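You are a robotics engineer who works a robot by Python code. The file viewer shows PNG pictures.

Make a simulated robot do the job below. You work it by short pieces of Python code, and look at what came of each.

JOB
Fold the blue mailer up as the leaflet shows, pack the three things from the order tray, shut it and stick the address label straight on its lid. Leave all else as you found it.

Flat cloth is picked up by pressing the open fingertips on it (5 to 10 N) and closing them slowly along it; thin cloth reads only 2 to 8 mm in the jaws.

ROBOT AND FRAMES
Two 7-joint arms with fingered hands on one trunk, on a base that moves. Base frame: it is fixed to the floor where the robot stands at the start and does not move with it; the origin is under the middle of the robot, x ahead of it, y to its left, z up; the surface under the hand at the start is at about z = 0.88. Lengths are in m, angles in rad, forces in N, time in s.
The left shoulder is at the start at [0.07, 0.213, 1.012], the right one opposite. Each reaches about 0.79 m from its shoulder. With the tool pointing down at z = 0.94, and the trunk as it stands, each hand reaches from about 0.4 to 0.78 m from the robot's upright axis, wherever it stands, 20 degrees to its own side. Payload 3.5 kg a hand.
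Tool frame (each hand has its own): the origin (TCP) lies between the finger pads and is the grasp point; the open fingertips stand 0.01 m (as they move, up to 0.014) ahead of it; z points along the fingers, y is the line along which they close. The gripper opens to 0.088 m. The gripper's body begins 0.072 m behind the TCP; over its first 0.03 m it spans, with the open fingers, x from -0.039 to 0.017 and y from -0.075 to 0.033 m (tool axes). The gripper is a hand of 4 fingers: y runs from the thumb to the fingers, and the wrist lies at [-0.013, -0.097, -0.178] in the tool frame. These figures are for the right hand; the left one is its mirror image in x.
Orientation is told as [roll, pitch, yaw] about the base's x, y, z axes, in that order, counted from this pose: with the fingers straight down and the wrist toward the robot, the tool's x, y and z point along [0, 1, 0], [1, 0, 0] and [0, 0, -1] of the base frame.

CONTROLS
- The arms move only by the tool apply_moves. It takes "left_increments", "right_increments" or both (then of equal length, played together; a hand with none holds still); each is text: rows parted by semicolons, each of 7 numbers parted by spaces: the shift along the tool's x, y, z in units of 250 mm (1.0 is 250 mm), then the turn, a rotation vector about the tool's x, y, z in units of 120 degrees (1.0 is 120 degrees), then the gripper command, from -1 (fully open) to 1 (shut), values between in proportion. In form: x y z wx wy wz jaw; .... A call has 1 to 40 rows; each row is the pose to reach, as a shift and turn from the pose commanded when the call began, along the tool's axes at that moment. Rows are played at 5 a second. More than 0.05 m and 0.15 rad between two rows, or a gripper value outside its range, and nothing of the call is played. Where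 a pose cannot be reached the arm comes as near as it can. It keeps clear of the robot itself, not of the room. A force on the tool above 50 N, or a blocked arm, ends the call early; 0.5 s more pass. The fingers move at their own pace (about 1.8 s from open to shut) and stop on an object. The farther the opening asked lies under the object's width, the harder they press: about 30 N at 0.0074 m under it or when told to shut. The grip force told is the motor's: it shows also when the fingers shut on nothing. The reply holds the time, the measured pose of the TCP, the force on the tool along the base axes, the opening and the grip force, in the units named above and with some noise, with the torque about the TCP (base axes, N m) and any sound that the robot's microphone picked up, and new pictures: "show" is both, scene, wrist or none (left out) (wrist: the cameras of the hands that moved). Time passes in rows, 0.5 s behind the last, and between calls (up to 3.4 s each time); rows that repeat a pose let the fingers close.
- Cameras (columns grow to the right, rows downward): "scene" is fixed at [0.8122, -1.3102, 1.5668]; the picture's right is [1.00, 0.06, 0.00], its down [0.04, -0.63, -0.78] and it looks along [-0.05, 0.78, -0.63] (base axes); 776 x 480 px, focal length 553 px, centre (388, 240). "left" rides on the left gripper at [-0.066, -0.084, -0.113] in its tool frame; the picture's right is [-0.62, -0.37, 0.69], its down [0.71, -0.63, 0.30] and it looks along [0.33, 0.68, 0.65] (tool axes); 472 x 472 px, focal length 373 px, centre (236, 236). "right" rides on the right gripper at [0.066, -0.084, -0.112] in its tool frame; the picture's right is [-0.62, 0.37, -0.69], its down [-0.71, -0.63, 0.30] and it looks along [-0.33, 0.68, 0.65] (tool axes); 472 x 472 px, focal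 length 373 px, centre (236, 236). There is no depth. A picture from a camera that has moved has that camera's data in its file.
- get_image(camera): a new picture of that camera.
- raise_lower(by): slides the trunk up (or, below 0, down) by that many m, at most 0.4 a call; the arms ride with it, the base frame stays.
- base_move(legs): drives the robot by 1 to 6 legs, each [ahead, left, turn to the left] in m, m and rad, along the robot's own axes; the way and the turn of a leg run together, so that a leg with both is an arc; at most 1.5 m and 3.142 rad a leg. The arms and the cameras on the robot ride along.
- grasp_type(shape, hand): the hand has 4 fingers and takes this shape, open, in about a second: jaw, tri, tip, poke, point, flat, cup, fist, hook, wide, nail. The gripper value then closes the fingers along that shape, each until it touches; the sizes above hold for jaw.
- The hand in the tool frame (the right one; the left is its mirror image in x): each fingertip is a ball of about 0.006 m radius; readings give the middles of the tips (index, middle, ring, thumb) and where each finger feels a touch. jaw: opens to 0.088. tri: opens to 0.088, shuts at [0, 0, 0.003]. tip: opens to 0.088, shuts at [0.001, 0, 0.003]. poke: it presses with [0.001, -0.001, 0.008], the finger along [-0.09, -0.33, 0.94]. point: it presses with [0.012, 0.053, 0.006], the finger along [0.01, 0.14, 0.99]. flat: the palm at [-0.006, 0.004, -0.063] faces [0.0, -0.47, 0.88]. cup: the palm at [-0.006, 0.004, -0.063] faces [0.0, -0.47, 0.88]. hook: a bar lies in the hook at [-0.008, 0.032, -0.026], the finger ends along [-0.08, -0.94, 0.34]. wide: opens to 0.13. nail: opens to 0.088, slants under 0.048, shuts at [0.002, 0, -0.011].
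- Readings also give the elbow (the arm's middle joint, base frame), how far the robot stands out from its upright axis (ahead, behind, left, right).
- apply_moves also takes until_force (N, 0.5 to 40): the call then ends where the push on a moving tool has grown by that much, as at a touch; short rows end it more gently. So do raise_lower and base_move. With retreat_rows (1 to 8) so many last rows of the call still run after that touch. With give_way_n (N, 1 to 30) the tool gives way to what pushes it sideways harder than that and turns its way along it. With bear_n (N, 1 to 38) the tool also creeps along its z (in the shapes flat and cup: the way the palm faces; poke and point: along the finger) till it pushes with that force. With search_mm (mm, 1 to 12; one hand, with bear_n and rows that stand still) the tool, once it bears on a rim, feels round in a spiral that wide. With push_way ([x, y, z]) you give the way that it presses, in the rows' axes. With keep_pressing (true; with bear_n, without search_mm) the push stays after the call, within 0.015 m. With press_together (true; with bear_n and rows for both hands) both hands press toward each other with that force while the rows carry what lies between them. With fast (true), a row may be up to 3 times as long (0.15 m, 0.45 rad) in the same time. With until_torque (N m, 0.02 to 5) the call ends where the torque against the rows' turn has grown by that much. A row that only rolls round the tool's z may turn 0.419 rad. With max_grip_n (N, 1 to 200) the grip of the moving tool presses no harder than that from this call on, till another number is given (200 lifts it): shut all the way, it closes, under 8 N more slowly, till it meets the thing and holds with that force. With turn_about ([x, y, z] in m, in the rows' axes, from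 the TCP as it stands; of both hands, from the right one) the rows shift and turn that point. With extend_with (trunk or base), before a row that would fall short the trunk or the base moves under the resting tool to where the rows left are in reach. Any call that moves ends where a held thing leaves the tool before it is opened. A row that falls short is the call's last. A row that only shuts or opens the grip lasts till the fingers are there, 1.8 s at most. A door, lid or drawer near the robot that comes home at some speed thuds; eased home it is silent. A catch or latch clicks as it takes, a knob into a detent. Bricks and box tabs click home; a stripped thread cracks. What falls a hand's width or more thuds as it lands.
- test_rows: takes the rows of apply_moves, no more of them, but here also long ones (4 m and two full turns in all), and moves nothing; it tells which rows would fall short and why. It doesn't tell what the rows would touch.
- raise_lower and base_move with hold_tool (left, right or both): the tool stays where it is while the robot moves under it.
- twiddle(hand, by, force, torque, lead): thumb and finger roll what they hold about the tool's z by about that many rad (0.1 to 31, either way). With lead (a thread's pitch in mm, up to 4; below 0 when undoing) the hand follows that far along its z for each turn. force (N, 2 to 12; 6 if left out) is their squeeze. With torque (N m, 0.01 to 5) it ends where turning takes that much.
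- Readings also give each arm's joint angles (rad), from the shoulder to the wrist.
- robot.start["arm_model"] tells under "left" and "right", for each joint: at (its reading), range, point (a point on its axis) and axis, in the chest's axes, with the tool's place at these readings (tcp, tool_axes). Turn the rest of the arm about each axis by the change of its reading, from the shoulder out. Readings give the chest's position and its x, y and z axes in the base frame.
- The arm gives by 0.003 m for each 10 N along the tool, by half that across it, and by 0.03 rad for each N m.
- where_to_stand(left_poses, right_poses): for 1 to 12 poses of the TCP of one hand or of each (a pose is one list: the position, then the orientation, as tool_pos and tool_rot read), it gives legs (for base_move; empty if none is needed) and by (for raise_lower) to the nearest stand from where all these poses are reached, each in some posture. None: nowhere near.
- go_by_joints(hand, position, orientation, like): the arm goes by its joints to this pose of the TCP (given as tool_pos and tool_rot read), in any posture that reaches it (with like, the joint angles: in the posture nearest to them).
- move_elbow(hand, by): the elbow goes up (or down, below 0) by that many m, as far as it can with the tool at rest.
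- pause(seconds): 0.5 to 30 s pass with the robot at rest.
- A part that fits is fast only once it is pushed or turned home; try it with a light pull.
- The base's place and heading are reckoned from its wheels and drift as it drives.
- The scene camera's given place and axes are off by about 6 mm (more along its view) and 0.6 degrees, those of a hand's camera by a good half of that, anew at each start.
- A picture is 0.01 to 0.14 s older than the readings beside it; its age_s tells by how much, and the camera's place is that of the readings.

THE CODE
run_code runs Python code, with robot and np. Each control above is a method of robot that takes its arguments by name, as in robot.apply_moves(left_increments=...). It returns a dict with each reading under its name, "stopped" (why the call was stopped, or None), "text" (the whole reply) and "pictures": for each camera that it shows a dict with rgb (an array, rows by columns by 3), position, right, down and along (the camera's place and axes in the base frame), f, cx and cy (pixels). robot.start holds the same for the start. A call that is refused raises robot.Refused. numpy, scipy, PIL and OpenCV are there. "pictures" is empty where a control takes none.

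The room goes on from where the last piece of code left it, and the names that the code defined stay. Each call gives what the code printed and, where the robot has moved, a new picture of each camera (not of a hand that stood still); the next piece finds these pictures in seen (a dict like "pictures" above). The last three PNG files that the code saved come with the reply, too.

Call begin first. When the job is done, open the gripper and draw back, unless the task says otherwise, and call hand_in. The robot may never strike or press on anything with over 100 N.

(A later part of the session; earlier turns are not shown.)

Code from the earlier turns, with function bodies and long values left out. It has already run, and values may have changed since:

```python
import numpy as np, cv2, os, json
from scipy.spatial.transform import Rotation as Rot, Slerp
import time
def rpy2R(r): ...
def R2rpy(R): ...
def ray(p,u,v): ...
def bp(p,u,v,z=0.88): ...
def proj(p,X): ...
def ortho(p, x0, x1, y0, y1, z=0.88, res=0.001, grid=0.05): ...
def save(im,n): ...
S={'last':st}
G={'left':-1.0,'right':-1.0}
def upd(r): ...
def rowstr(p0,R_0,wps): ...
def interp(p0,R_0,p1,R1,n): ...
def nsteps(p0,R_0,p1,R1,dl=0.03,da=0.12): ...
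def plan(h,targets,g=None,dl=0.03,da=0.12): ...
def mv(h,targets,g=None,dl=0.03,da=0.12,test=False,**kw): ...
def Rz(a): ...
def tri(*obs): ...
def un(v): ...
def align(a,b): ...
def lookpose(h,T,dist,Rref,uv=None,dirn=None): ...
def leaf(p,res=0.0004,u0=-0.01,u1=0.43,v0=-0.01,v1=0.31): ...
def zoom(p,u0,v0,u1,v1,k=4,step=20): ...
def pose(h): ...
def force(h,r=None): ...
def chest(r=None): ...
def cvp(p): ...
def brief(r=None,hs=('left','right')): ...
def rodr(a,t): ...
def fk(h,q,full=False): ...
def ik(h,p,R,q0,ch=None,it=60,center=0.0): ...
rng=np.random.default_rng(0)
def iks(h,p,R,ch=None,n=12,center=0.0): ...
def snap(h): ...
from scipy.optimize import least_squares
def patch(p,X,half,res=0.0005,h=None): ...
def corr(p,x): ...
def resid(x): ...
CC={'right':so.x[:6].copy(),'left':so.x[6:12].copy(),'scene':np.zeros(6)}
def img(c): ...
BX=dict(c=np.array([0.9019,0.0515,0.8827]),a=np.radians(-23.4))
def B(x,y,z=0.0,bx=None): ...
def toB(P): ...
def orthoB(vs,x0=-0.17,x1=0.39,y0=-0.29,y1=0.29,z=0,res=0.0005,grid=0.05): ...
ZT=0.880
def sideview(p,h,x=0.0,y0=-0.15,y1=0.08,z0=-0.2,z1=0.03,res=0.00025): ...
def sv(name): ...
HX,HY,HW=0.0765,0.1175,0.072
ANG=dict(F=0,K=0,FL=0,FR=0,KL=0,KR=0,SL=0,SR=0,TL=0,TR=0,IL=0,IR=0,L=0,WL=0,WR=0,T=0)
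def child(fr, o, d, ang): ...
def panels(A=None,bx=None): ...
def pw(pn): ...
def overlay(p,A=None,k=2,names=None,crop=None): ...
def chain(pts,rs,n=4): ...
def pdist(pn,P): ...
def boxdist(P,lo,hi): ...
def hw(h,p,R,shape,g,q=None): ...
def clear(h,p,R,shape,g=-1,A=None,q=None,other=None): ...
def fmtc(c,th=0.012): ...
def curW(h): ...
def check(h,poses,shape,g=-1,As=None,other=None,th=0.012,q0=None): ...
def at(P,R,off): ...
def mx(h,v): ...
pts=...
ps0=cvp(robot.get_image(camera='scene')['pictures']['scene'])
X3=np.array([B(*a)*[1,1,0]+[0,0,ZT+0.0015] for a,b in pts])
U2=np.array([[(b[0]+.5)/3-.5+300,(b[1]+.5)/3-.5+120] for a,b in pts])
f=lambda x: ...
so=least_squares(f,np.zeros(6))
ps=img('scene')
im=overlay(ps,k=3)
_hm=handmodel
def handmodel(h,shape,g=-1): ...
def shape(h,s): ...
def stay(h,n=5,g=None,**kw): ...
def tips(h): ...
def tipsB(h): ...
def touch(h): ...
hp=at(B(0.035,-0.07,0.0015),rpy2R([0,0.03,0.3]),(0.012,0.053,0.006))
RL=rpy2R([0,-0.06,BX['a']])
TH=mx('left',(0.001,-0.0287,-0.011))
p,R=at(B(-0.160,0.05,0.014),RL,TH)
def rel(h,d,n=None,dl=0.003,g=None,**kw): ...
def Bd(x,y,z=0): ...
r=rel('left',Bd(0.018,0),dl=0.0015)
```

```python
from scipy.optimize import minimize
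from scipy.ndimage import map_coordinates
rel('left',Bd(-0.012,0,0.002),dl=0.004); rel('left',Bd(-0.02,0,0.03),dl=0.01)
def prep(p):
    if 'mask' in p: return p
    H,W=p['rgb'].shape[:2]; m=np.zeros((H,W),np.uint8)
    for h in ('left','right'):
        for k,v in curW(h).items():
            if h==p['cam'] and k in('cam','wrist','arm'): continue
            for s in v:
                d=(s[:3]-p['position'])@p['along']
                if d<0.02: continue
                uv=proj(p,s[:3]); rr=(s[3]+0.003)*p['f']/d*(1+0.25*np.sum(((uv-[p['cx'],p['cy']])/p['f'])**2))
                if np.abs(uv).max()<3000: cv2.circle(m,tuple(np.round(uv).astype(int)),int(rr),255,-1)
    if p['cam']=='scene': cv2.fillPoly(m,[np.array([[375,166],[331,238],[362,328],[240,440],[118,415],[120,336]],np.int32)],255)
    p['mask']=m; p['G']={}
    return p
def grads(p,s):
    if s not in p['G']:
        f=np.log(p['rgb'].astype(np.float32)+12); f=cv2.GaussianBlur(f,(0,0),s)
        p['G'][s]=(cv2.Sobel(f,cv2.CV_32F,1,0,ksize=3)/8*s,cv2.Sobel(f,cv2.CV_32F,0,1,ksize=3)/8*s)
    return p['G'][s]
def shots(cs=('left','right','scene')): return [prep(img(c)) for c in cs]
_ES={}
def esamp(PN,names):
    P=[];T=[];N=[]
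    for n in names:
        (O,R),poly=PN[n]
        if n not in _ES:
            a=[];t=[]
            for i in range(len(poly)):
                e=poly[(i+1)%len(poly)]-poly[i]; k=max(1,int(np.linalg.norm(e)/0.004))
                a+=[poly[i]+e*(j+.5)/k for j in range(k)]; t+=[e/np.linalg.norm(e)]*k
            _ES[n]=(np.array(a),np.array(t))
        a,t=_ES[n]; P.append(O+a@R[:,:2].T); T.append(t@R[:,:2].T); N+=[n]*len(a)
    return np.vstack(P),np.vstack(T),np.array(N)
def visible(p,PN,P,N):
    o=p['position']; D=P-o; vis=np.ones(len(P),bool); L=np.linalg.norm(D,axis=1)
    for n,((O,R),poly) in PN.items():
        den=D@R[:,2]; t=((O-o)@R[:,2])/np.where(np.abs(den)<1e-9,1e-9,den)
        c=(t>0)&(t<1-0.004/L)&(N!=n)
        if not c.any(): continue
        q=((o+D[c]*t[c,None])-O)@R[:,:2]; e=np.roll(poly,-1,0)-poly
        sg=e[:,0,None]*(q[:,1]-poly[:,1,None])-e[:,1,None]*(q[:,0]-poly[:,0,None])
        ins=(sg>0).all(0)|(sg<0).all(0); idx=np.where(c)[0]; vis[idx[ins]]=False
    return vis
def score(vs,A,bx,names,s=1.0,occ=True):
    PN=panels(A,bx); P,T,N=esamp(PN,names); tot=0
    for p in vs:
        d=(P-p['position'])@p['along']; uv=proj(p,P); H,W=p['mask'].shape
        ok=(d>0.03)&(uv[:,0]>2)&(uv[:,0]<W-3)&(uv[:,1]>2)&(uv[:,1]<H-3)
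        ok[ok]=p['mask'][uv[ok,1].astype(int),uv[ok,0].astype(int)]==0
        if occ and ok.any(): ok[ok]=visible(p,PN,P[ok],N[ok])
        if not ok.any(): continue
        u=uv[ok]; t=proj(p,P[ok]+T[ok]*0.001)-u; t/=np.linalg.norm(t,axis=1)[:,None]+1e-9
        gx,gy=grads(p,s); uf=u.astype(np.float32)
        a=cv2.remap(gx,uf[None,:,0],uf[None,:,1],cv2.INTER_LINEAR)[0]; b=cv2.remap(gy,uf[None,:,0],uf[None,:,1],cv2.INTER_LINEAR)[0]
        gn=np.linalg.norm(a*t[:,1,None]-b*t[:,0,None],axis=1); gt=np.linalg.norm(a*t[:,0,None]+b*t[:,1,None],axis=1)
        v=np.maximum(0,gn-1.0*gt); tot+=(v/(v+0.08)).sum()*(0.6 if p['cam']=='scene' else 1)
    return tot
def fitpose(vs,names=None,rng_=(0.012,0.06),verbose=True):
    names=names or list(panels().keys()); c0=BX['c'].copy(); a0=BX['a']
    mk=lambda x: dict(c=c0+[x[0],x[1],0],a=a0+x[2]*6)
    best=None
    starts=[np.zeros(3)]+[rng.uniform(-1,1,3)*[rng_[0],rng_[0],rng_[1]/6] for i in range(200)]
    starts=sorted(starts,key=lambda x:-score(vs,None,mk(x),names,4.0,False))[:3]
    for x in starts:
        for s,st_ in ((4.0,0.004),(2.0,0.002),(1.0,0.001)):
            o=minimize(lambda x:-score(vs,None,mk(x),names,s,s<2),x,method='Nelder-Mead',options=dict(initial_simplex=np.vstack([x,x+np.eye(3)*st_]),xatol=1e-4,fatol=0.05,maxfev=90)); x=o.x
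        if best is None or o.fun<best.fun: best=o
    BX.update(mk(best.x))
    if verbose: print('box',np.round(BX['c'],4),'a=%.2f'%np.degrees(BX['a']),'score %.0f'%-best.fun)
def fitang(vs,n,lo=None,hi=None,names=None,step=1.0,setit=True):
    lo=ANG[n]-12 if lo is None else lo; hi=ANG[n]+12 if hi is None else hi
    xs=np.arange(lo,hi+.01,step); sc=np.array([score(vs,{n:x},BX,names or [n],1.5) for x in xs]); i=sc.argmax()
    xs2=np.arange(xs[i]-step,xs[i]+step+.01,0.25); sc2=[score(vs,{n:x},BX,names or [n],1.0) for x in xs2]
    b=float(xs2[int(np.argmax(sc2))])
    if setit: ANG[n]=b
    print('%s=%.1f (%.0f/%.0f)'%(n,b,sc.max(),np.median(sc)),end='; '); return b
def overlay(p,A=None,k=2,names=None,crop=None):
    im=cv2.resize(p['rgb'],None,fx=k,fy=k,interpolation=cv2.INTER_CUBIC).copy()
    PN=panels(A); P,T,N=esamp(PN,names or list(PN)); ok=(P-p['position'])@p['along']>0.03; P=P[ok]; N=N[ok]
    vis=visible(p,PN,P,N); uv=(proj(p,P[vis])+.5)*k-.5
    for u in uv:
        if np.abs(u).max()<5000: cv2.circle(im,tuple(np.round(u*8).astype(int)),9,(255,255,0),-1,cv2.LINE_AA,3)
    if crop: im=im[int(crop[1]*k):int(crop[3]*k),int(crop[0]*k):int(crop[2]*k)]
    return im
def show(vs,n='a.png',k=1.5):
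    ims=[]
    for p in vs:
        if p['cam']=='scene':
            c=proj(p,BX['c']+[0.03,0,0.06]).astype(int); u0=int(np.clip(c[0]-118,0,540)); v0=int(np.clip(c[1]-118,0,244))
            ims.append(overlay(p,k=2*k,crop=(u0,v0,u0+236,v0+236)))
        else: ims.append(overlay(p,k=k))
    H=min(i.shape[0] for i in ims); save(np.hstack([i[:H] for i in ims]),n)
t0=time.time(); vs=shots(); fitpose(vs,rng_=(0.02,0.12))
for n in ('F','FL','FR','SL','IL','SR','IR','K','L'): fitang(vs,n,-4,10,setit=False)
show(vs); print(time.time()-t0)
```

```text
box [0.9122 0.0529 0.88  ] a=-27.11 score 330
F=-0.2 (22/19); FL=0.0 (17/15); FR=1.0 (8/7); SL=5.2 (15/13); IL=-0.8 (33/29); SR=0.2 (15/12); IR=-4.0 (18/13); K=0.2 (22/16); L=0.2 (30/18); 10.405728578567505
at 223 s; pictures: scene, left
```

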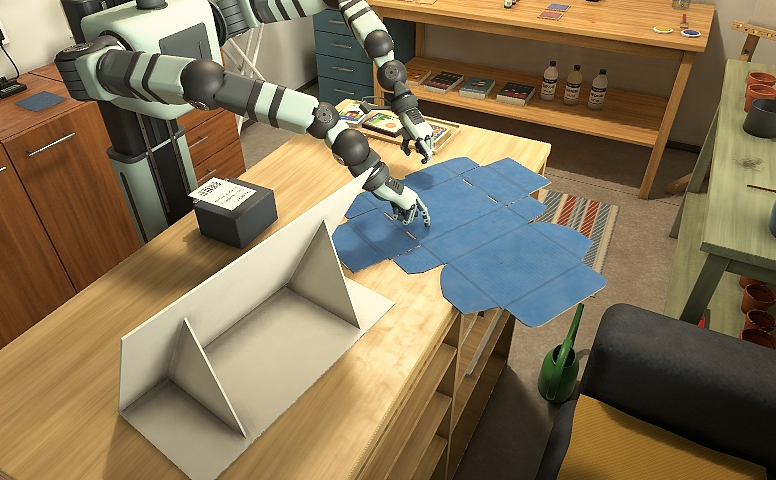

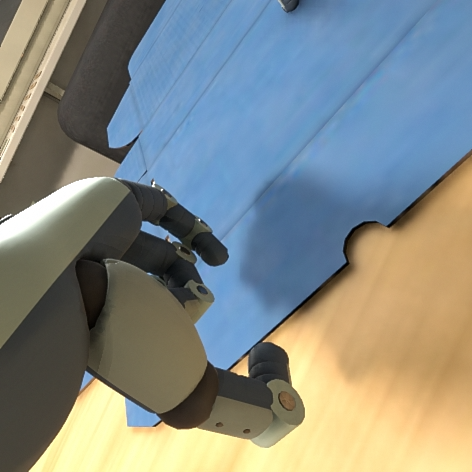

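View /workdir/runs/start0/a.png

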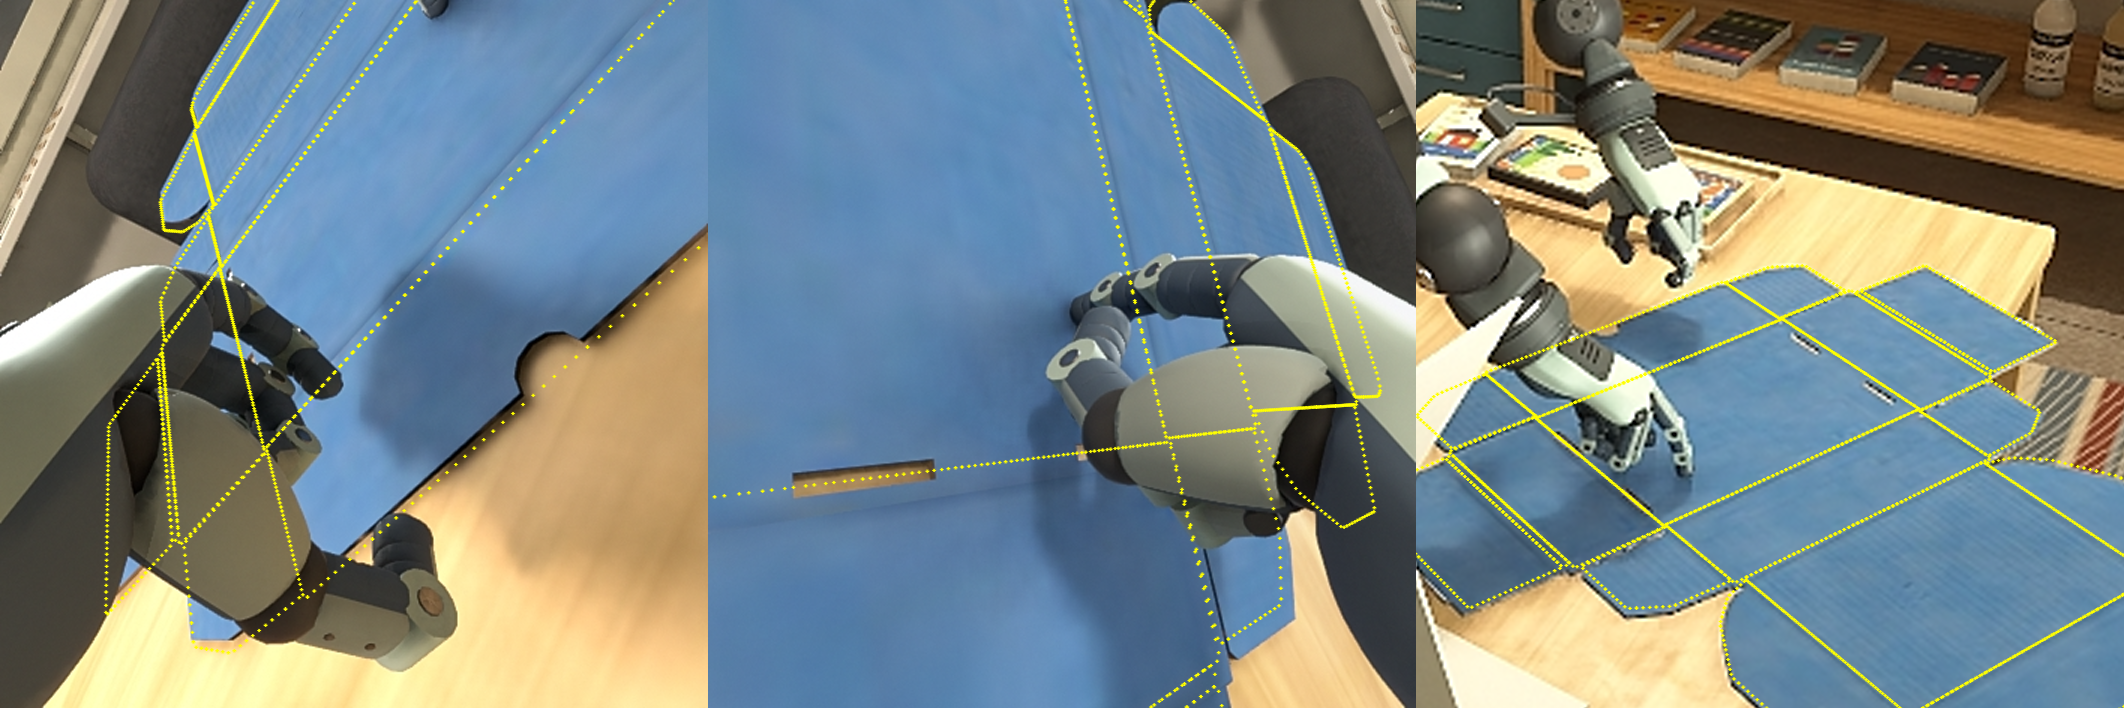

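```python
_es0=esamp
def _poly_s(poly,closed=True,d=0.002):
    a=[];t=[]; poly=np.array(poly,float)
    for i in range(len(poly)-(0 if closed else 1)):
        e=poly[(i+1)%len(poly)]-poly[i]; k=max(1,int(np.linalg.norm(e)/d))
        a+=[poly[i]+e*(j+.5)/k for j in range(k)]; t+=[e/np.linalg.norm(e)]*k
    return np.array(a),np.array(t)
_ES.clear(); esamp(panels(),list(panels()))
for sx in (-1,1):
    for sy in (-1,1):
        a,t=_poly_s([[sx*.0245,sy*.109],[sx*.0565,sy*.109],[sx*.0565,sy*.1145],[sx*.0245,sy*.1145]])
        _ES['floor']=(np.vstack([_ES['floor'][0],a]),np.vstack([_ES['floor'][1],t]))
a,t=_ES['F']; keep=~((a[:,0]>0.07)&(np.abs(a[:,1])<0.011)); a2,t2=_poly_s([[HW-0.0105*np.sin(x),0.0105*np.cos(x)] for x in np.linspace(0,np.pi,11)],False)
_ES['F']=(np.vstack([a[keep],a2]),np.vstack([t[keep],t2]))
def show(vs,n='a.png',k=1.4):
    ims=[]
    for p in vs:
        if p['cam']=='scene':
            c=proj(p,BX['c']+[0.03,0,0.06]).astype(int); u0=int(np.clip(c[0]-118,0,540)); v0=int(np.clip(c[1]-118,0,244))
            ims.append(overlay(p,k=2*k,crop=(u0,v0,u0+236,v0+236)))
        else: ims.append(overlay(p,k=k))
    H=min(i.shape[0] for i in ims); save(np.hstack([i[:H] for i in ims]),n)
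for p in vs: print(p['cam']); fitpose([p],rng_=(0.008,0.03))
fitpose(vs,rng_=(0.008,0.03)); show(vs)
save(np.hstack([orthoB([(None,p)],res=0.001) for p in vs]),'b.png')
```

```text
left
box [0.9122 0.0529 0.88  ] a=-27.11 score -0
right
box [0.9122 0.0529 0.88  ] a=-27.11 score -0
scene
box [0.9118 0.0522 0.88  ] a=-27.00 score 368
box [0.9118 0.0522 0.88  ] a=-27.00 score 368
at 223 s; pictures: a.png, b.png
```

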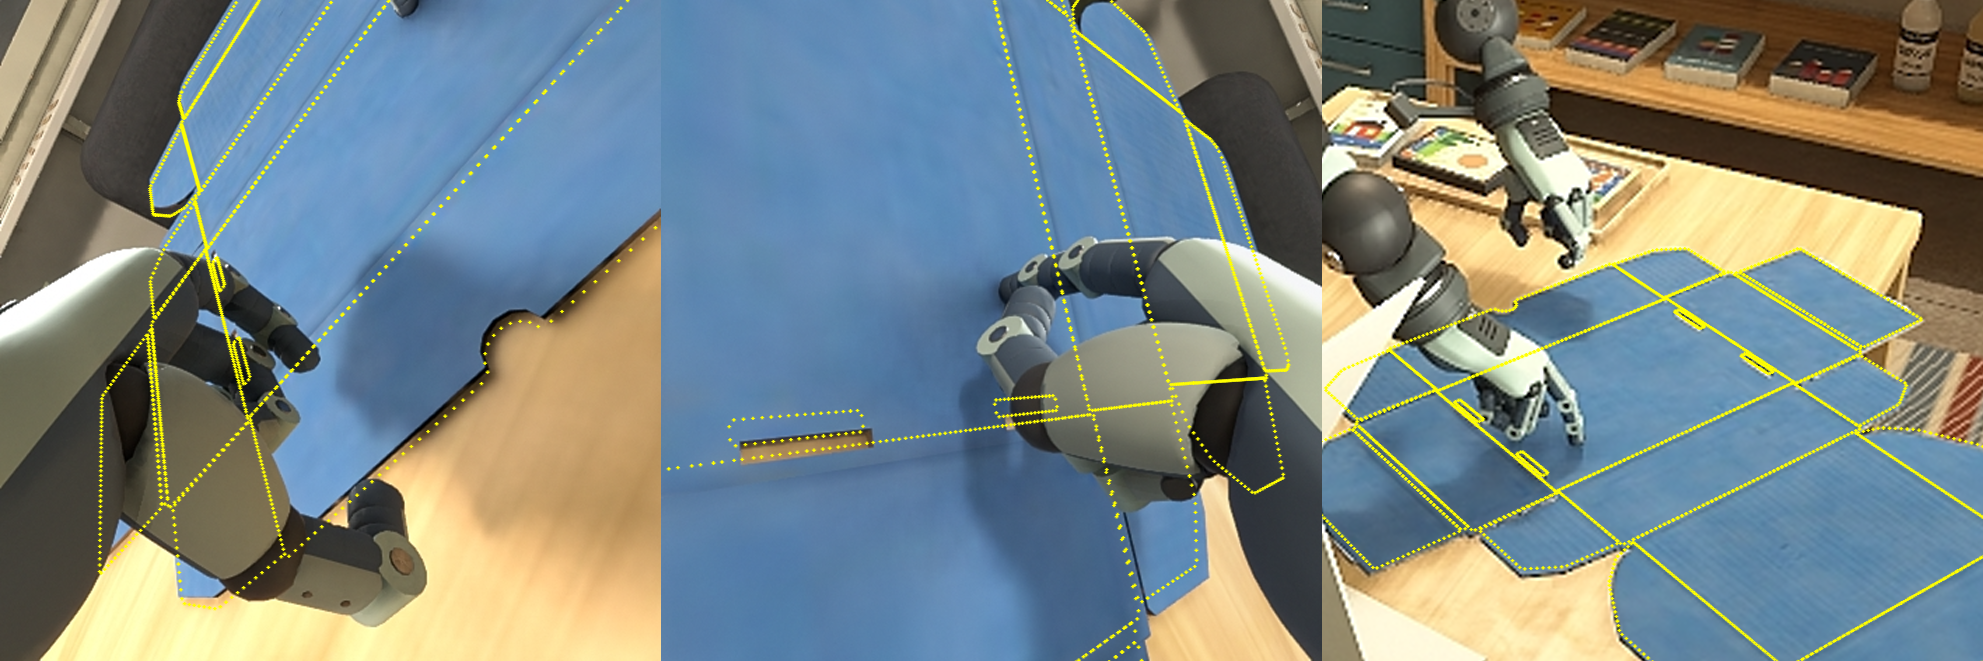

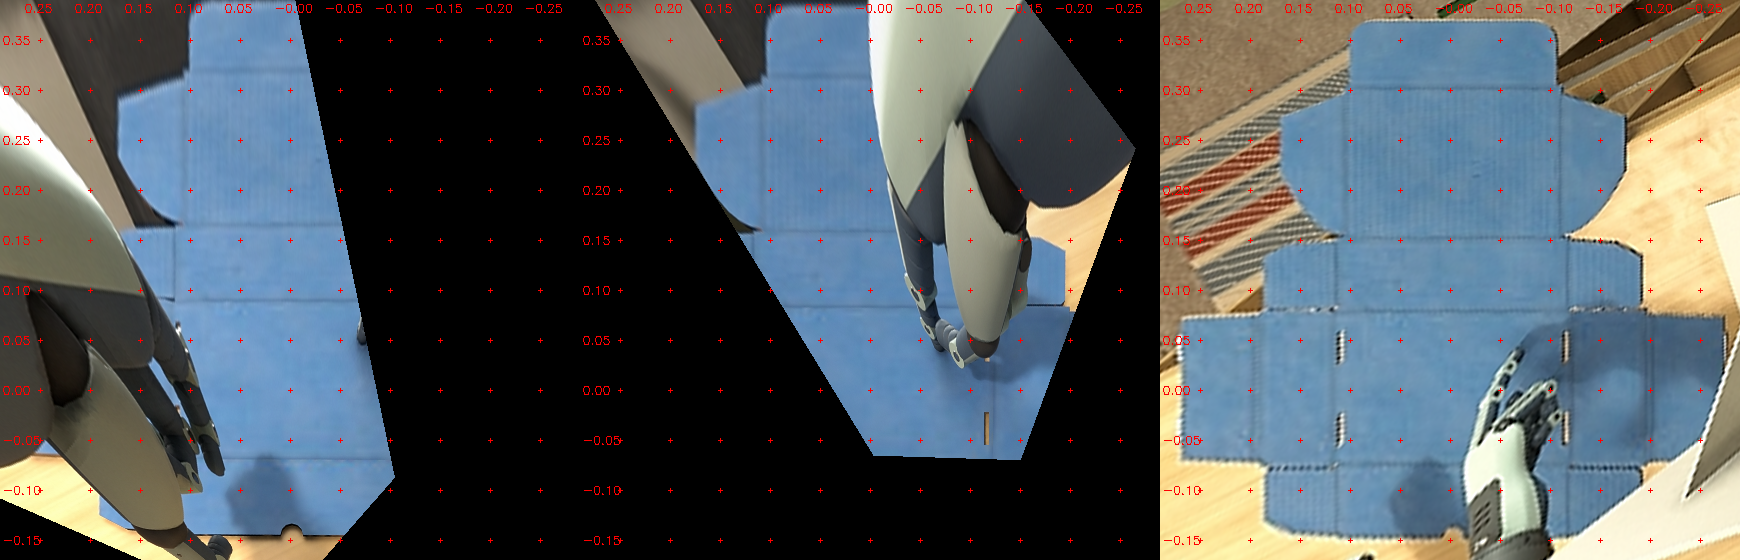

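```python
def prep(p,force_=False):
    if 'mask' in p and not force_: return p
    H,W=p['rgb'].shape[:2]; U,V=np.meshgrid(np.arange(0,W,2)+.5,np.arange(0,H,2)+.5)
    D=p['along']+((U-p['cx'])/p['f'])[...,None]*p['right']+((V-p['cy'])/p['f'])[...,None]*p['down']; D/=np.linalg.norm(D,axis=-1)[...,None]
    sp=np.vstack([v for h in ('left','right') for k,v in curW(h).items() if not(h==p['cam'] and k in('cam','wrist','arm'))])
    c=sp[:,:3]-p['position']; d=np.linalg.norm(c,axis=1); ok=d>sp[:,3]+0.01; c=c[ok]/d[ok,None]; cs=np.sqrt(1-((sp[ok,3]+0.0025)/d[ok])**2)
    m=((D.reshape(-1,3).astype(np.float32)@c.T.astype(np.float32))>cs).any(1).reshape(U.shape).astype(np.uint8)*255
    m=cv2.resize(m,(W,H),interpolation=cv2.INTER_NEAREST)
    if p['cam']=='scene': cv2.fillPoly(m,[np.array([[375,166],[331,238],[362,328],[240,440],[118,415],[120,336]],np.int32)],255)
    p['mask']=m; p['G']={}
    return p
for p in vs: prep(p,True)
_pan=panels
BZ=[ZT+0.0022]
def panels(A=None,bx=None):
    bx=dict(bx or BX); bx.setdefault('z',BZ[0]); return _pan(A,bx)
for p in vs: print(p['cam']); fitpose([p],rng_=(0.008,0.03))
fitpose(vs,rng_=(0.008,0.03)); show(vs)
for z in (0.001,0.002,0.003,0.004,0.005):
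    BZ[0]=ZT+z; print(z,end=' '); fitpose(vs,rng_=(0.003,0.01))
BZ[0]=ZT+0.0022; fitpose(vs,rng_=(0.003,0.01))
```

```text
left
box [0.9138 0.0476 0.88  ] a=-27.59 score 208
right
box [0.9114 0.0465 0.88  ] a=-27.29 score 194
scene
box [0.9122 0.0507 0.88  ] a=-26.94 score 369
box [0.9116 0.0465 0.88  ] a=-27.31 score 708
0.001 box [0.9153 0.0447 0.88  ] a=-26.98 score 671
0.002 box [0.9118 0.0464 0.88  ] a=-27.27 score 693
0.003 box [0.9108 0.0466 0.88  ] a=-27.37 score 727
0.004 box [0.9115 0.0467 0.88  ] a=-27.53 score 721
0.005 box [0.9106 0.0469 0.88  ] a=-27.45 score 679
box [0.9116 0.0465 0.88  ] a=-27.29 score 708
at 223 s; pictures: a.png
```

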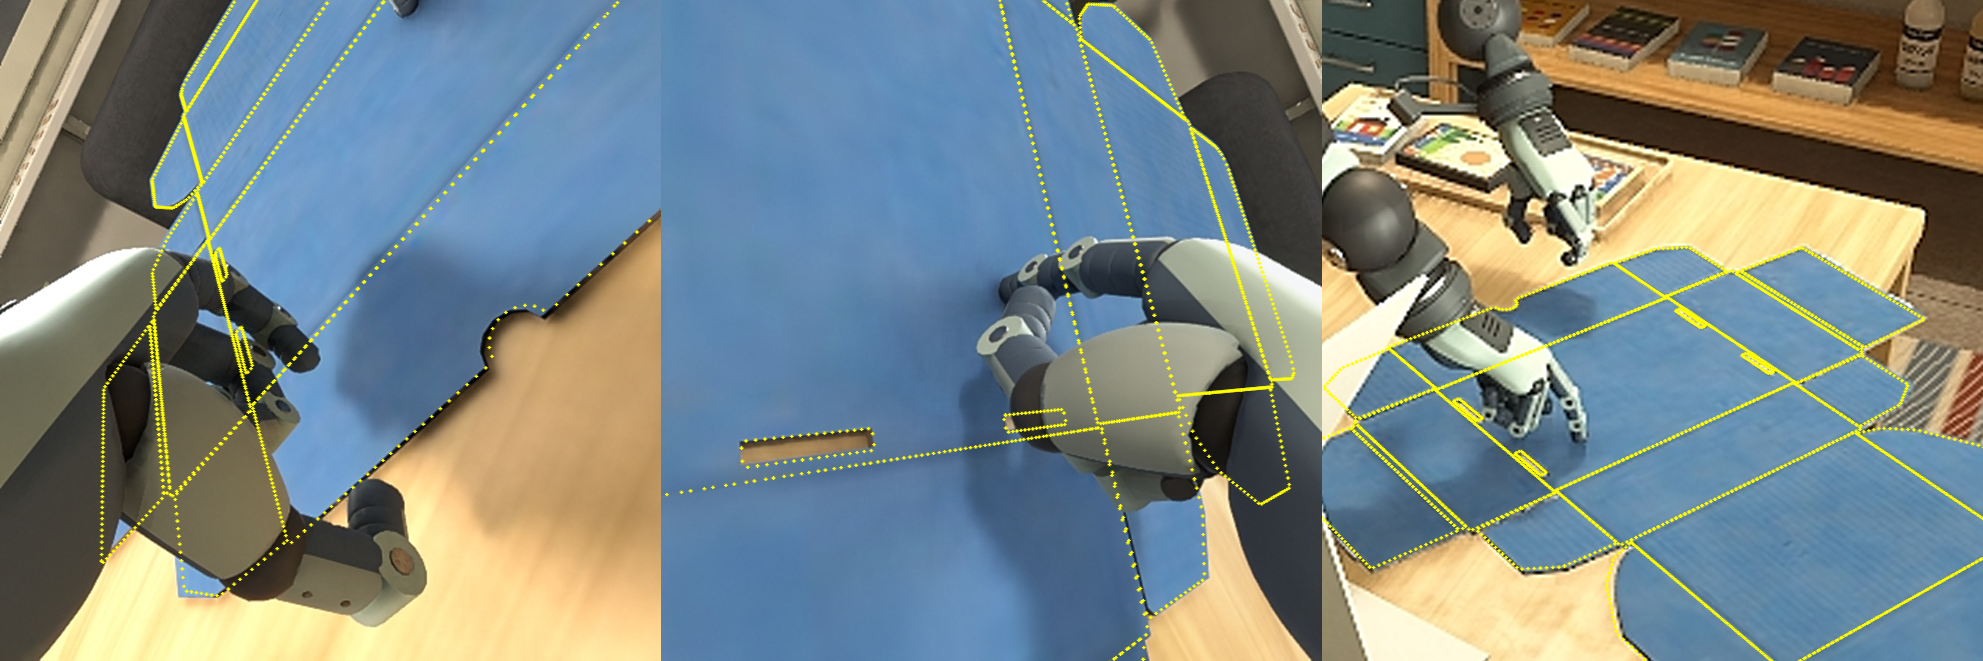

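```python
BZ[0]=ZT+0.0026
r=stay('right',8,bear_n=12,keep_pressing=True)
RL=rpy2R([0,-0.22,BX['a']])
p,R=at(B(-0.160,0.026,0.012),RL,TH)
check('left',[(p,R)],'nail',0.0,other=curW('right'),th=0.03)
mv('left',[(p+[0,0,0.02],R),(p,R)],dl=0.015); print(tipsB('left')[3])
r=rel('left',[0,0,-0.009],dl=0.001,until_force=1.5); brief(hs=['left']); print(tipsB('left')[3])
r=rel('left',Bd(0.014,0,0.0003),dl=0.001,until_force=3); brief(); print(tipsB('left')[3])
```

```text
0 ok  [1.8, 0.5, 0.9, 1.4, 0.3, 0.1, -1.1] thumb/table:6 thumb/F:8 index/F:15 index/table:18 mid/F:26 index/floor:27 mid/table:30
[-0.1596  0.0261  0.0128]
t=229.1 stop=stopped in row 8 (left hand): the force on the tool changed by as much as was asked; the commanded pose now lies on the row's line, as far along as the tool got
 L p=[0.8102, 0.1293, 0.8819] rpy=[-0.003, -0.216, -0.478] F=[-0.5, -0.3, 0.1] gap=0.0436 gf=0.0 q=[1.72, 0.48, 0.98, 1.34, 0.3, 0.13, -1.12]
  > left_touch: [-, -, -, [0.0036, -0.0314, -0.0047]]
  > right_touch: [[0.0129, 0.0553, 0.0041], -, -, -]
[-0.1592  0.0274  0.0077]
t=231.2 stop=stopped in row 8 (left hand): the force on the tool changed by as much as was asked; the commanded pose now lies on the row's line, as far along as the tool got
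 L p=[0.8135, 0.1291, 0.8826] rpy=[-0.001, -0.216, -0.478] F=[-2.5, 0.9, 2.1] gap=0.0434 gf=0.1 q=[1.72, 0.47, 0.97, 1.32, 0.3, 0.11, -1.12]
 R p=[0.8675, -0.0549, 0.8865] rpy=[-0.001, -0.007, 0.292] F=[-2.3, -2.8, 10.9] gap=0.0005 gf=0.1 q=[1.69, -0.03, 0.66, 0.62, 0.44, -0.36, -0.71]
  > left_touch: [-, -, -, [0.0011, -0.0247, -0.0053]]
  > right_touch: [[0.0132, 0.056, 0.0041], -, -, -]
[-0.1562  0.0277  0.0074]
at 231 s; pictures: scene, right, left
```

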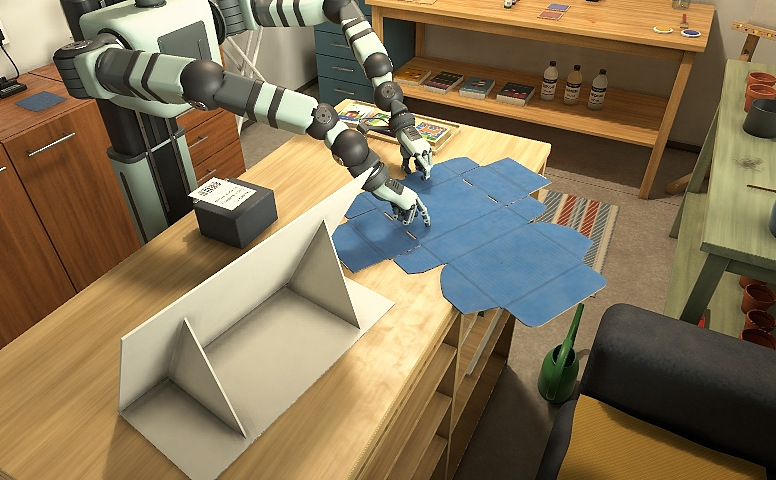

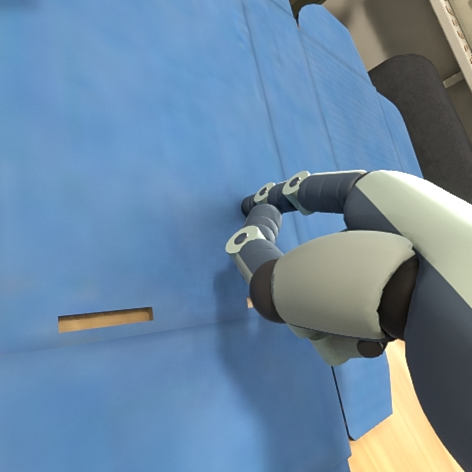

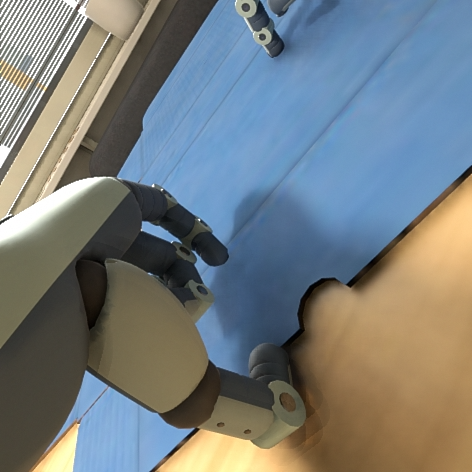

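```python
def way(h,d): return (pose(h)[1].T@un(d)).tolist()
r=stay('left',6,bear_n=4,push_way=way('left',Bd(1,0))); brief(hs=['left']); print(tipsB('left')[3])
r=rel('left',Bd(0.0015,0,0.015),dl=0.001,bear_n=4,push_way=way('left',Bd(1,0))); brief(); print(tipsB('left')[3])
```

```text
t=232.6 stop=None
 L p=[0.8146, 0.1272, 0.8808] rpy=[-0.001, -0.214, -0.478] F=[-2.6, 1.6, 1.9] gap=0.0439 gf=0.1 q=[1.72, 0.47, 0.97, 1.31, 0.3, 0.11, -1.12]
  > left_mean force: [-2.15, 2.78, 2.24]
  > left_touch: [-, -, -, [0.0023, -0.0261, -0.0043]]
  > right_mean force: [-2.17, -2.02, 10.91]
  > right_touch: [[0.0138, 0.0572, 0.0043], -, -, -]
[-0.1527  0.0267  0.0068]
t=236.3 stop=None
 L p=[0.8246, 0.1234, 0.8957] rpy=[-0.003, -0.216, -0.478] F=[-0.4, -0.2, 0.0] gap=0.0439 gf=0.1 q=[1.74, 0.44, 0.98, 1.27, 0.32, 0.08, -1.1]
 R p=[0.8689, -0.0536, 0.8858] rpy=[-0.001, -0.009, 0.291] F=[0.2, -2.5, 12.7] gap=0.0806 gf=0.1 q=[1.69, -0.03, 0.66, 0.61, 0.44, -0.36, -0.71]
  > right_touch: [[0.0134, 0.0567, 0.0041], -, -, -]
[-0.1426  0.0276  0.0218]
at 236 s; pictures: scene, right, left
```

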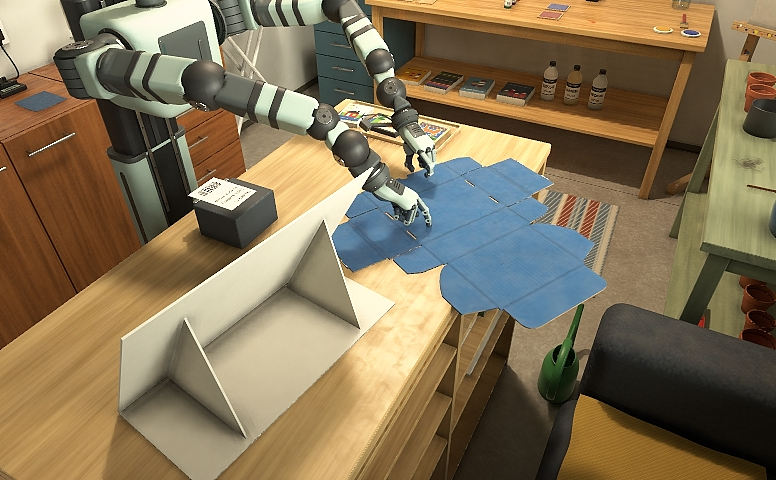

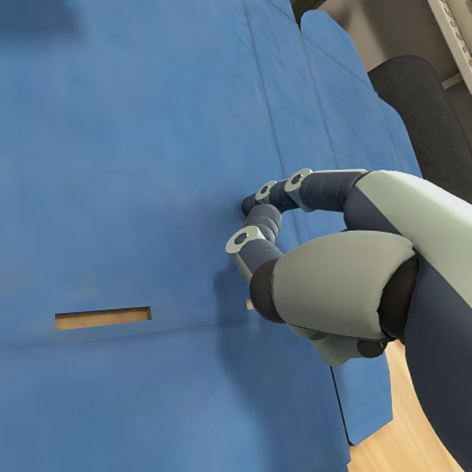

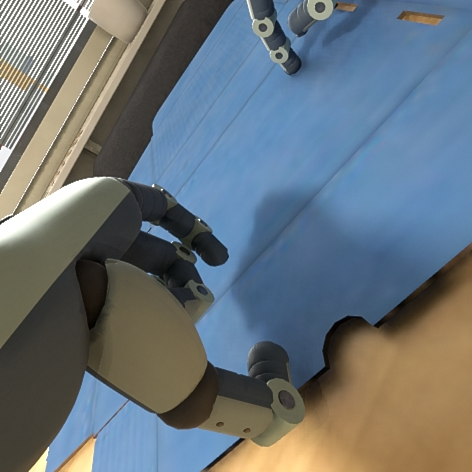

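```python
rel('left',Bd(-0.03,0.02,0.03),dl=0.015); shape('left','tip')
rel('right',[0,0,0.02],dl=0.01)
vs=shots(); fitpose(vs,rng_=(0.006,0.03))
PT=(0.012,0.055,0.0065)
TT=mx('left',(0,-0.05,0.001))
hp=at(B(0.02,-0.035,0.003),rpy2R([0,-0.05,0.45]),PT)
q=check('right',[hp]*3,'point',As=[dict(F=x) for x in (0,60,100)],th=0.02)
oth=hw('right',hp[0],hp[1],'point',-1,q)
RL=rpy2R([0,-0.13,BX['a']])
for y in (-0.02,0.02):
    ps_=[at(B(-HX-0.077*np.cos(t),y,0.006+0.06*np.sin(t)),RL,TT) for t in np.radians([0,30,60,90])]
    check('left',ps_,'tip',-1,other=oth,th=0.04)
```

```text
box [0.9124 0.0477 0.88  ] a=-27.94 score 819
0 ok  [1.7, -0.0, 0.7, 0.6, 0.3, -0.4, -0.8] index/floor:-1 index/table:2 thumb/floor:17
1 ok  [1.7, -0.0, 0.7, 0.6, 0.3, -0.4, -0.8] index/floor:-1 index/table:2 thumb/floor:17
2 ok  [1.7, -0.0, 0.7, 0.6, 0.3, -0.4, -0.8] index/floor:-1 index/table:2 thumb/floor:17
0 ok  [1.8, 0.3, 1.0, 1.2, 0.4, 0.1, -1.0] thumb/F:-1 thumb/table:0 index/floor:8 index/table:11 index/F:20 mid/F:32 mid/floor:34 mid/table:36
1 ok  [1.8, 0.3, 1.0, 1.2, 0.5, -0.0, -1.0] thumb/F:27 thumb/table:30 index/floor:38
2 ok  [1.8, 0.2, 1.0, 1.0, 0.5, -0.1, -1.0] index/o.index:30 index/o.palm:38
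3 ok  [1.7, -0.1, 0.9, 0.5, 0.5, -0.4, -1.0] index/o.index:25 cam/o.cam:34 index/o.palm:37 index/o.mid:39
0 ok  [1.7, 0.3, 1.0, 1.1, 0.4, -0.0, -1.1] thumb/F:-1 thumb/table:0 index/floor:8 index/table:11 index/F:20 mid/F:32 mid/floor:34 mid/table:36
1 ok  [1.8, 0.3, 1.0, 1.1, 0.5, -0.1, -1.1] thumb/F:27 thumb/table:30 index/floor:38
2 ok  [1.8, 0.2, 1.0, 0.9, 0.5, -0.2, -1.1] 
3 ok  [1.7, -0.1, 0.6, 0.4, 0.2, -0.6, -0.7]
at 240 s; pictures: scene, right, left
```

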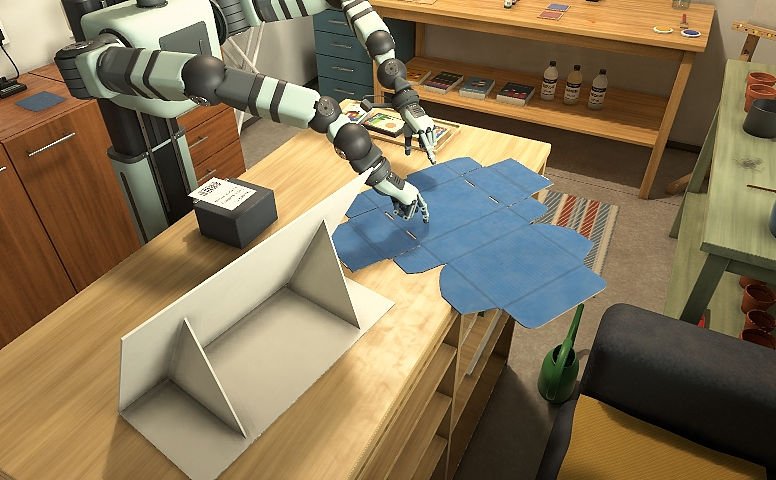

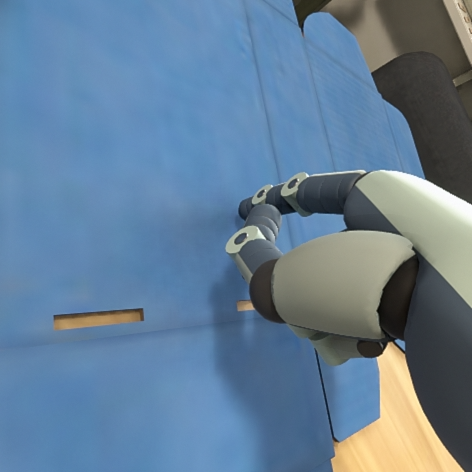

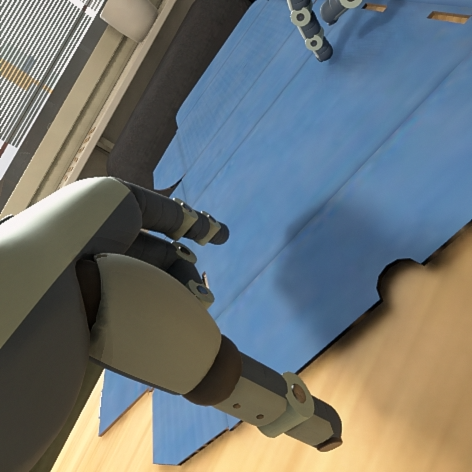

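```python
for n in ('F','FL'): fitang(vs,n,-3,12,setit=False)
print()
mv('right',[(hp[0]+[0,0,0.02],hp[1]),(hp[0]+[0,0,0.004],hp[1])],dl=0.015)
r=stay('right',12,bear_n=14,keep_pressing=True); print(tipsB('right')[0])
p,R=at(B(-0.162,-0.022,0.011),RL,TT)
mv('left',[(p+[0,0,0.03],R),(p,R)],dl=0.015); print(tipsB('left')[3])
r=rel('left',[0,0,-0.009],dl=0.001,until_force=1.5); brief(hs=['left']); print(tipsB('left')[3])
r=rel('left',Bd(0.014,0,0.0),dl=0.001,until_force=4); brief(); print(tipsB('left')[3],r['left_fingertips'][3])
```

```text
F=0.0 (53/29); FL=0.8 (33/25); 
[ 0.0265 -0.0312  0.0064]
[-0.1628 -0.0243  0.0111]
t=248.1 stop=stopped in row 9 (left hand): the force on the tool changed by as much as was asked; the commanded pose now lies on the row's line, as far along as the tool got
 L p=[0.8011, 0.0798, 0.8936] rpy=[0.0, -0.129, -0.485] F=[-0.8, -0.5, 0.3] gap=0.0879 gf=0.0 q=[1.77, 0.33, 0.99, 1.29, 0.45, 0.09, -1.0]
  > left_touch: [-, -, -, [0.0004, -0.0512, 0.0064]]
  > right_touch: [[0.0135, 0.0565, 0.0025], -, -, -]
[-0.1627 -0.0241  0.0061]
t=251.6 stop=None
 L p=[0.812, 0.074, 0.8932] rpy=[0.0, -0.131, -0.485] F=[-2.6, 0.5, 0.5] gap=0.0831 gf=0.0 q=[1.76, 0.28, 0.99, 1.21, 0.45, 0.05, -1.0]
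 R p=[0.8782, -0.0263, 0.8815] rpy=[0.003, -0.088, 0.451] F=[-0.9, -0.2, 13.4] gap=0.0000 gf=0.2 q=[1.62, -0.06, 0.64, 0.51, 0.28, -0.4, -0.78]
  > left_touch: [-, -, -, [0.0007, -0.048, 0.0038]]
  > right_touch: [[0.0132, 0.0567, 0.0039], -, -, -]
[-0.1524 -0.0243  0.0048] [-0.0004, -0.052, 0.0016]
at 252 s; pictures: scene, right, left
```

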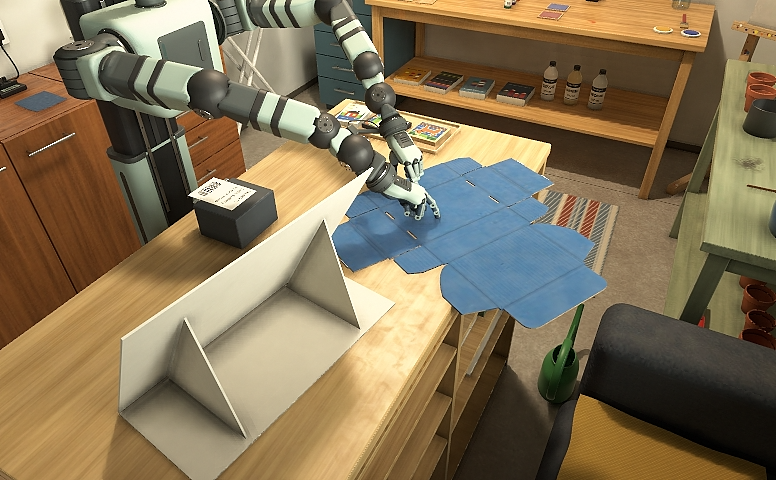

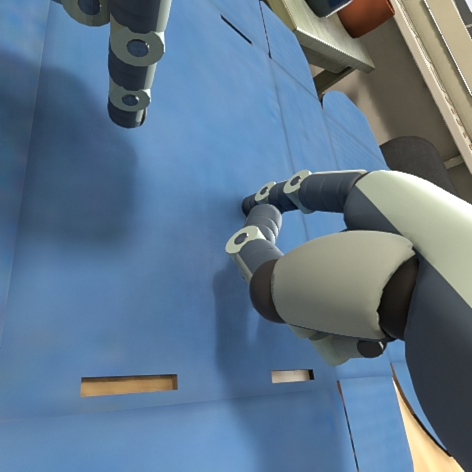

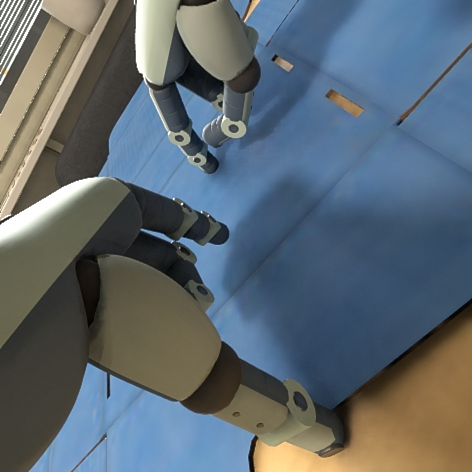

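```python
r=stay('left',6,bear_n=6,push_way=way('left',Bd(1,0,-0.1))); brief(hs=['left']); print(tipsB('left')[3])
r=rel('left',Bd(0.001,0,0.010),dl=0.001,bear_n=6,push_way=way('left',Bd(1,0))); brief(); print(tipsB('left')[3])
```

```text
t=253.3 stop=None
 L p=[0.8147, 0.0727, 0.8946] rpy=[0.001, -0.127, -0.486] F=[-1.6, 1.5, 3.7] gap=0.0796 gf=0.1 q=[1.76, 0.27, 0.99, 1.19, 0.45, 0.04, -1.0]
  > left_mean force: [-2.5, 3.41, 2.35]
  > left_touch: [-, -, -, [0.0003, -0.0488, 0.0058]]
  > right_mean force: [-0.19, 0.52, 13.52]
  > right_touch: [[0.0144, 0.0558, 0.0038], -, -, -]
[-0.1467 -0.0243  0.0078]
t=256.4 stop=None
 L p=[0.828, 0.0665, 0.9026] rpy=[-0.0, -0.132, -0.485] F=[-0.5, -0.1, 0.4] gap=0.0884 gf=0.1 q=[1.75, 0.23, 0.99, 1.11, 0.46, -0.01, -1.0]
 R p=[0.8779, -0.0241, 0.8828] rpy=[0.003, -0.09, 0.451] F=[-1.4, 0.3, 14.8] gap=0.0000 gf=0.1 q=[1.62, -0.06, 0.64, 0.51, 0.28, -0.4, -0.78]
  > right_touch: [[0.0126, 0.0554, 0.0041], -, -, -]
[-0.1328 -0.023   0.0146]
at 256 s; pictures: scene, left
```

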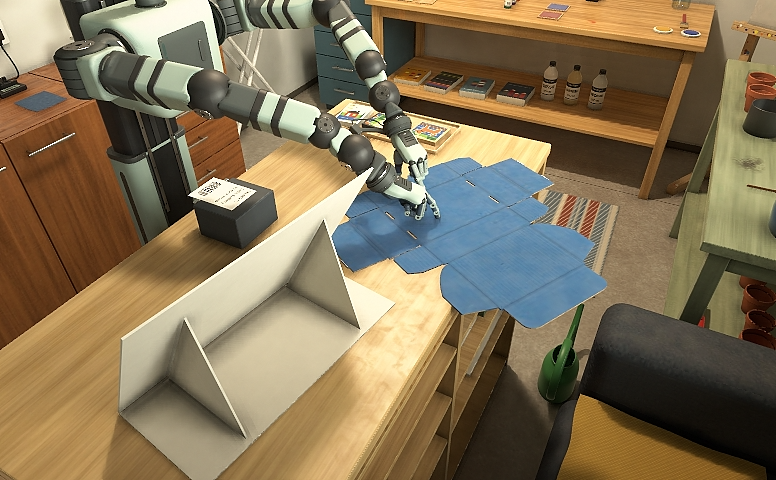

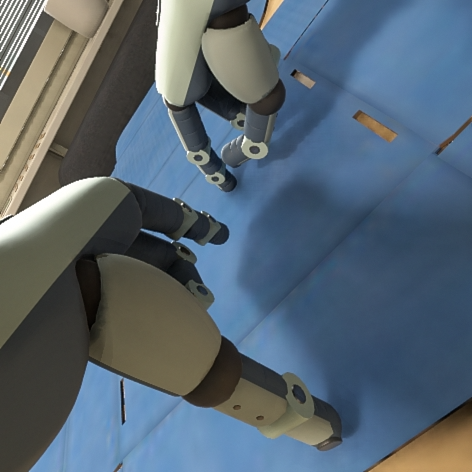

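```python
p,R=at(B(-0.162,-0.024,0.012),RL,TT)
mv('left',[(p+[0,0,0.012],R),(p,R)],dl=0.012)
vs=shots(); fitpose(vs,rng_=(0.004,0.02))
r=rel('left',[0,0,-0.009],dl=0.001,until_force=1.5); print(tipsB('left')[3])
x=tipsB('left')[3][0]
r=rel('left',Bd(-0.150-x,0,-0.0005),dl=0.001); brief(hs=['left']); print(tipsB('left')[3],r['left_fingertips'][3])
```

```text
box [0.9145 0.048  0.88  ] a=-28.18 score 709
[-0.1648 -0.0274  0.0055]
t=264.4 stop=None
 L p=[0.8122, 0.0731, 0.8933] rpy=[0.005, -0.12, -0.495] F=[-3.5, 2.5, 3.4] gap=0.0806 gf=0.0 q=[1.77, 0.26, 0.96, 1.2, 0.44, 0.03, -0.99]
  > left_touch: [-, -, -, [-0.0001, -0.0484, 0.0057]]
  > right_touch: [[0.012, 0.0552, 0.0038], -, -, -]
[-0.1516 -0.0259  0.0059] [0.0001, -0.0501, 0.0014]
at 265 s; pictures: scene, left
```

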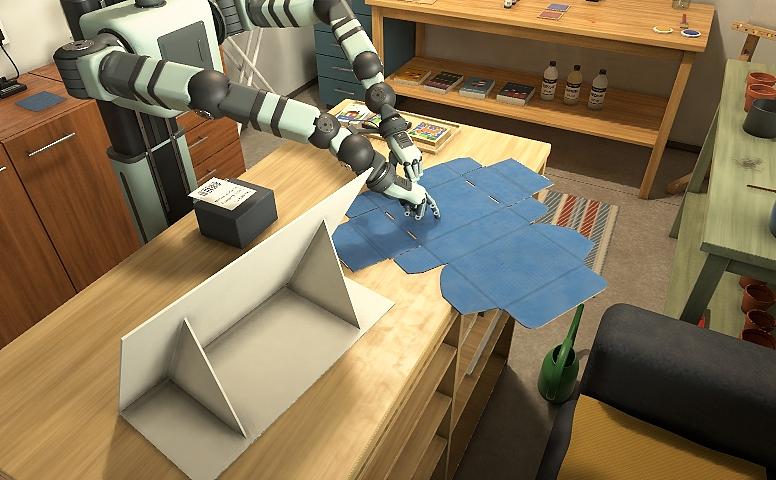

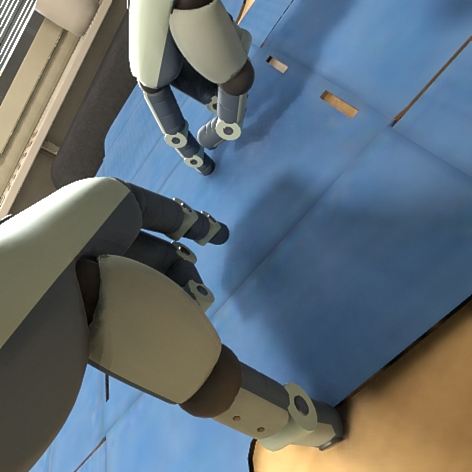

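```python
def rows(h,wps,**kw):
    p0,R_0=pose(h); w=[(np.array(t[0]),t[1],G[h] if len(t)<3 or t[2] is None else t[2]) for t in wps]
    r=upd(robot.apply_moves(**{h+'_increments':rowstr(p0,R_0,w)},**kw)); G[h]=w[-1][2]; return r
p,R=pose('left'); c=p+R@TT; w=[]
for i in range(1,13):
    t=i/12; Rn=Rot.from_rotvec(Bd(0,1,0)*(-0.25*min(1,t*1.3))).as_matrix()@R
    w.append(at(c+Bd(0.001*t,0,0.008*t**1.5),Rn,TT))
r=rows('left',w); brief(hs=['left']); print(tipsB('left')[3],r['left_fingertips'][3])
```

```text
t=269.7 stop=None
 L p=[0.8103, 0.0726, 0.9135] rpy=[0.003, -0.376, -0.493] F=[1.2, -0.8, -1.0] gap=0.0876 gf=0.0 q=[1.76, 0.42, 0.95, 1.44, 0.17, 0.3, -1.07]
  > right_touch: [[0.0133, 0.054, 0.0032], -, -, -]
[-0.1495 -0.0273  0.0138] [0.0001, -0.0501, 0.0014]
at 270 s; pictures: scene, left
```

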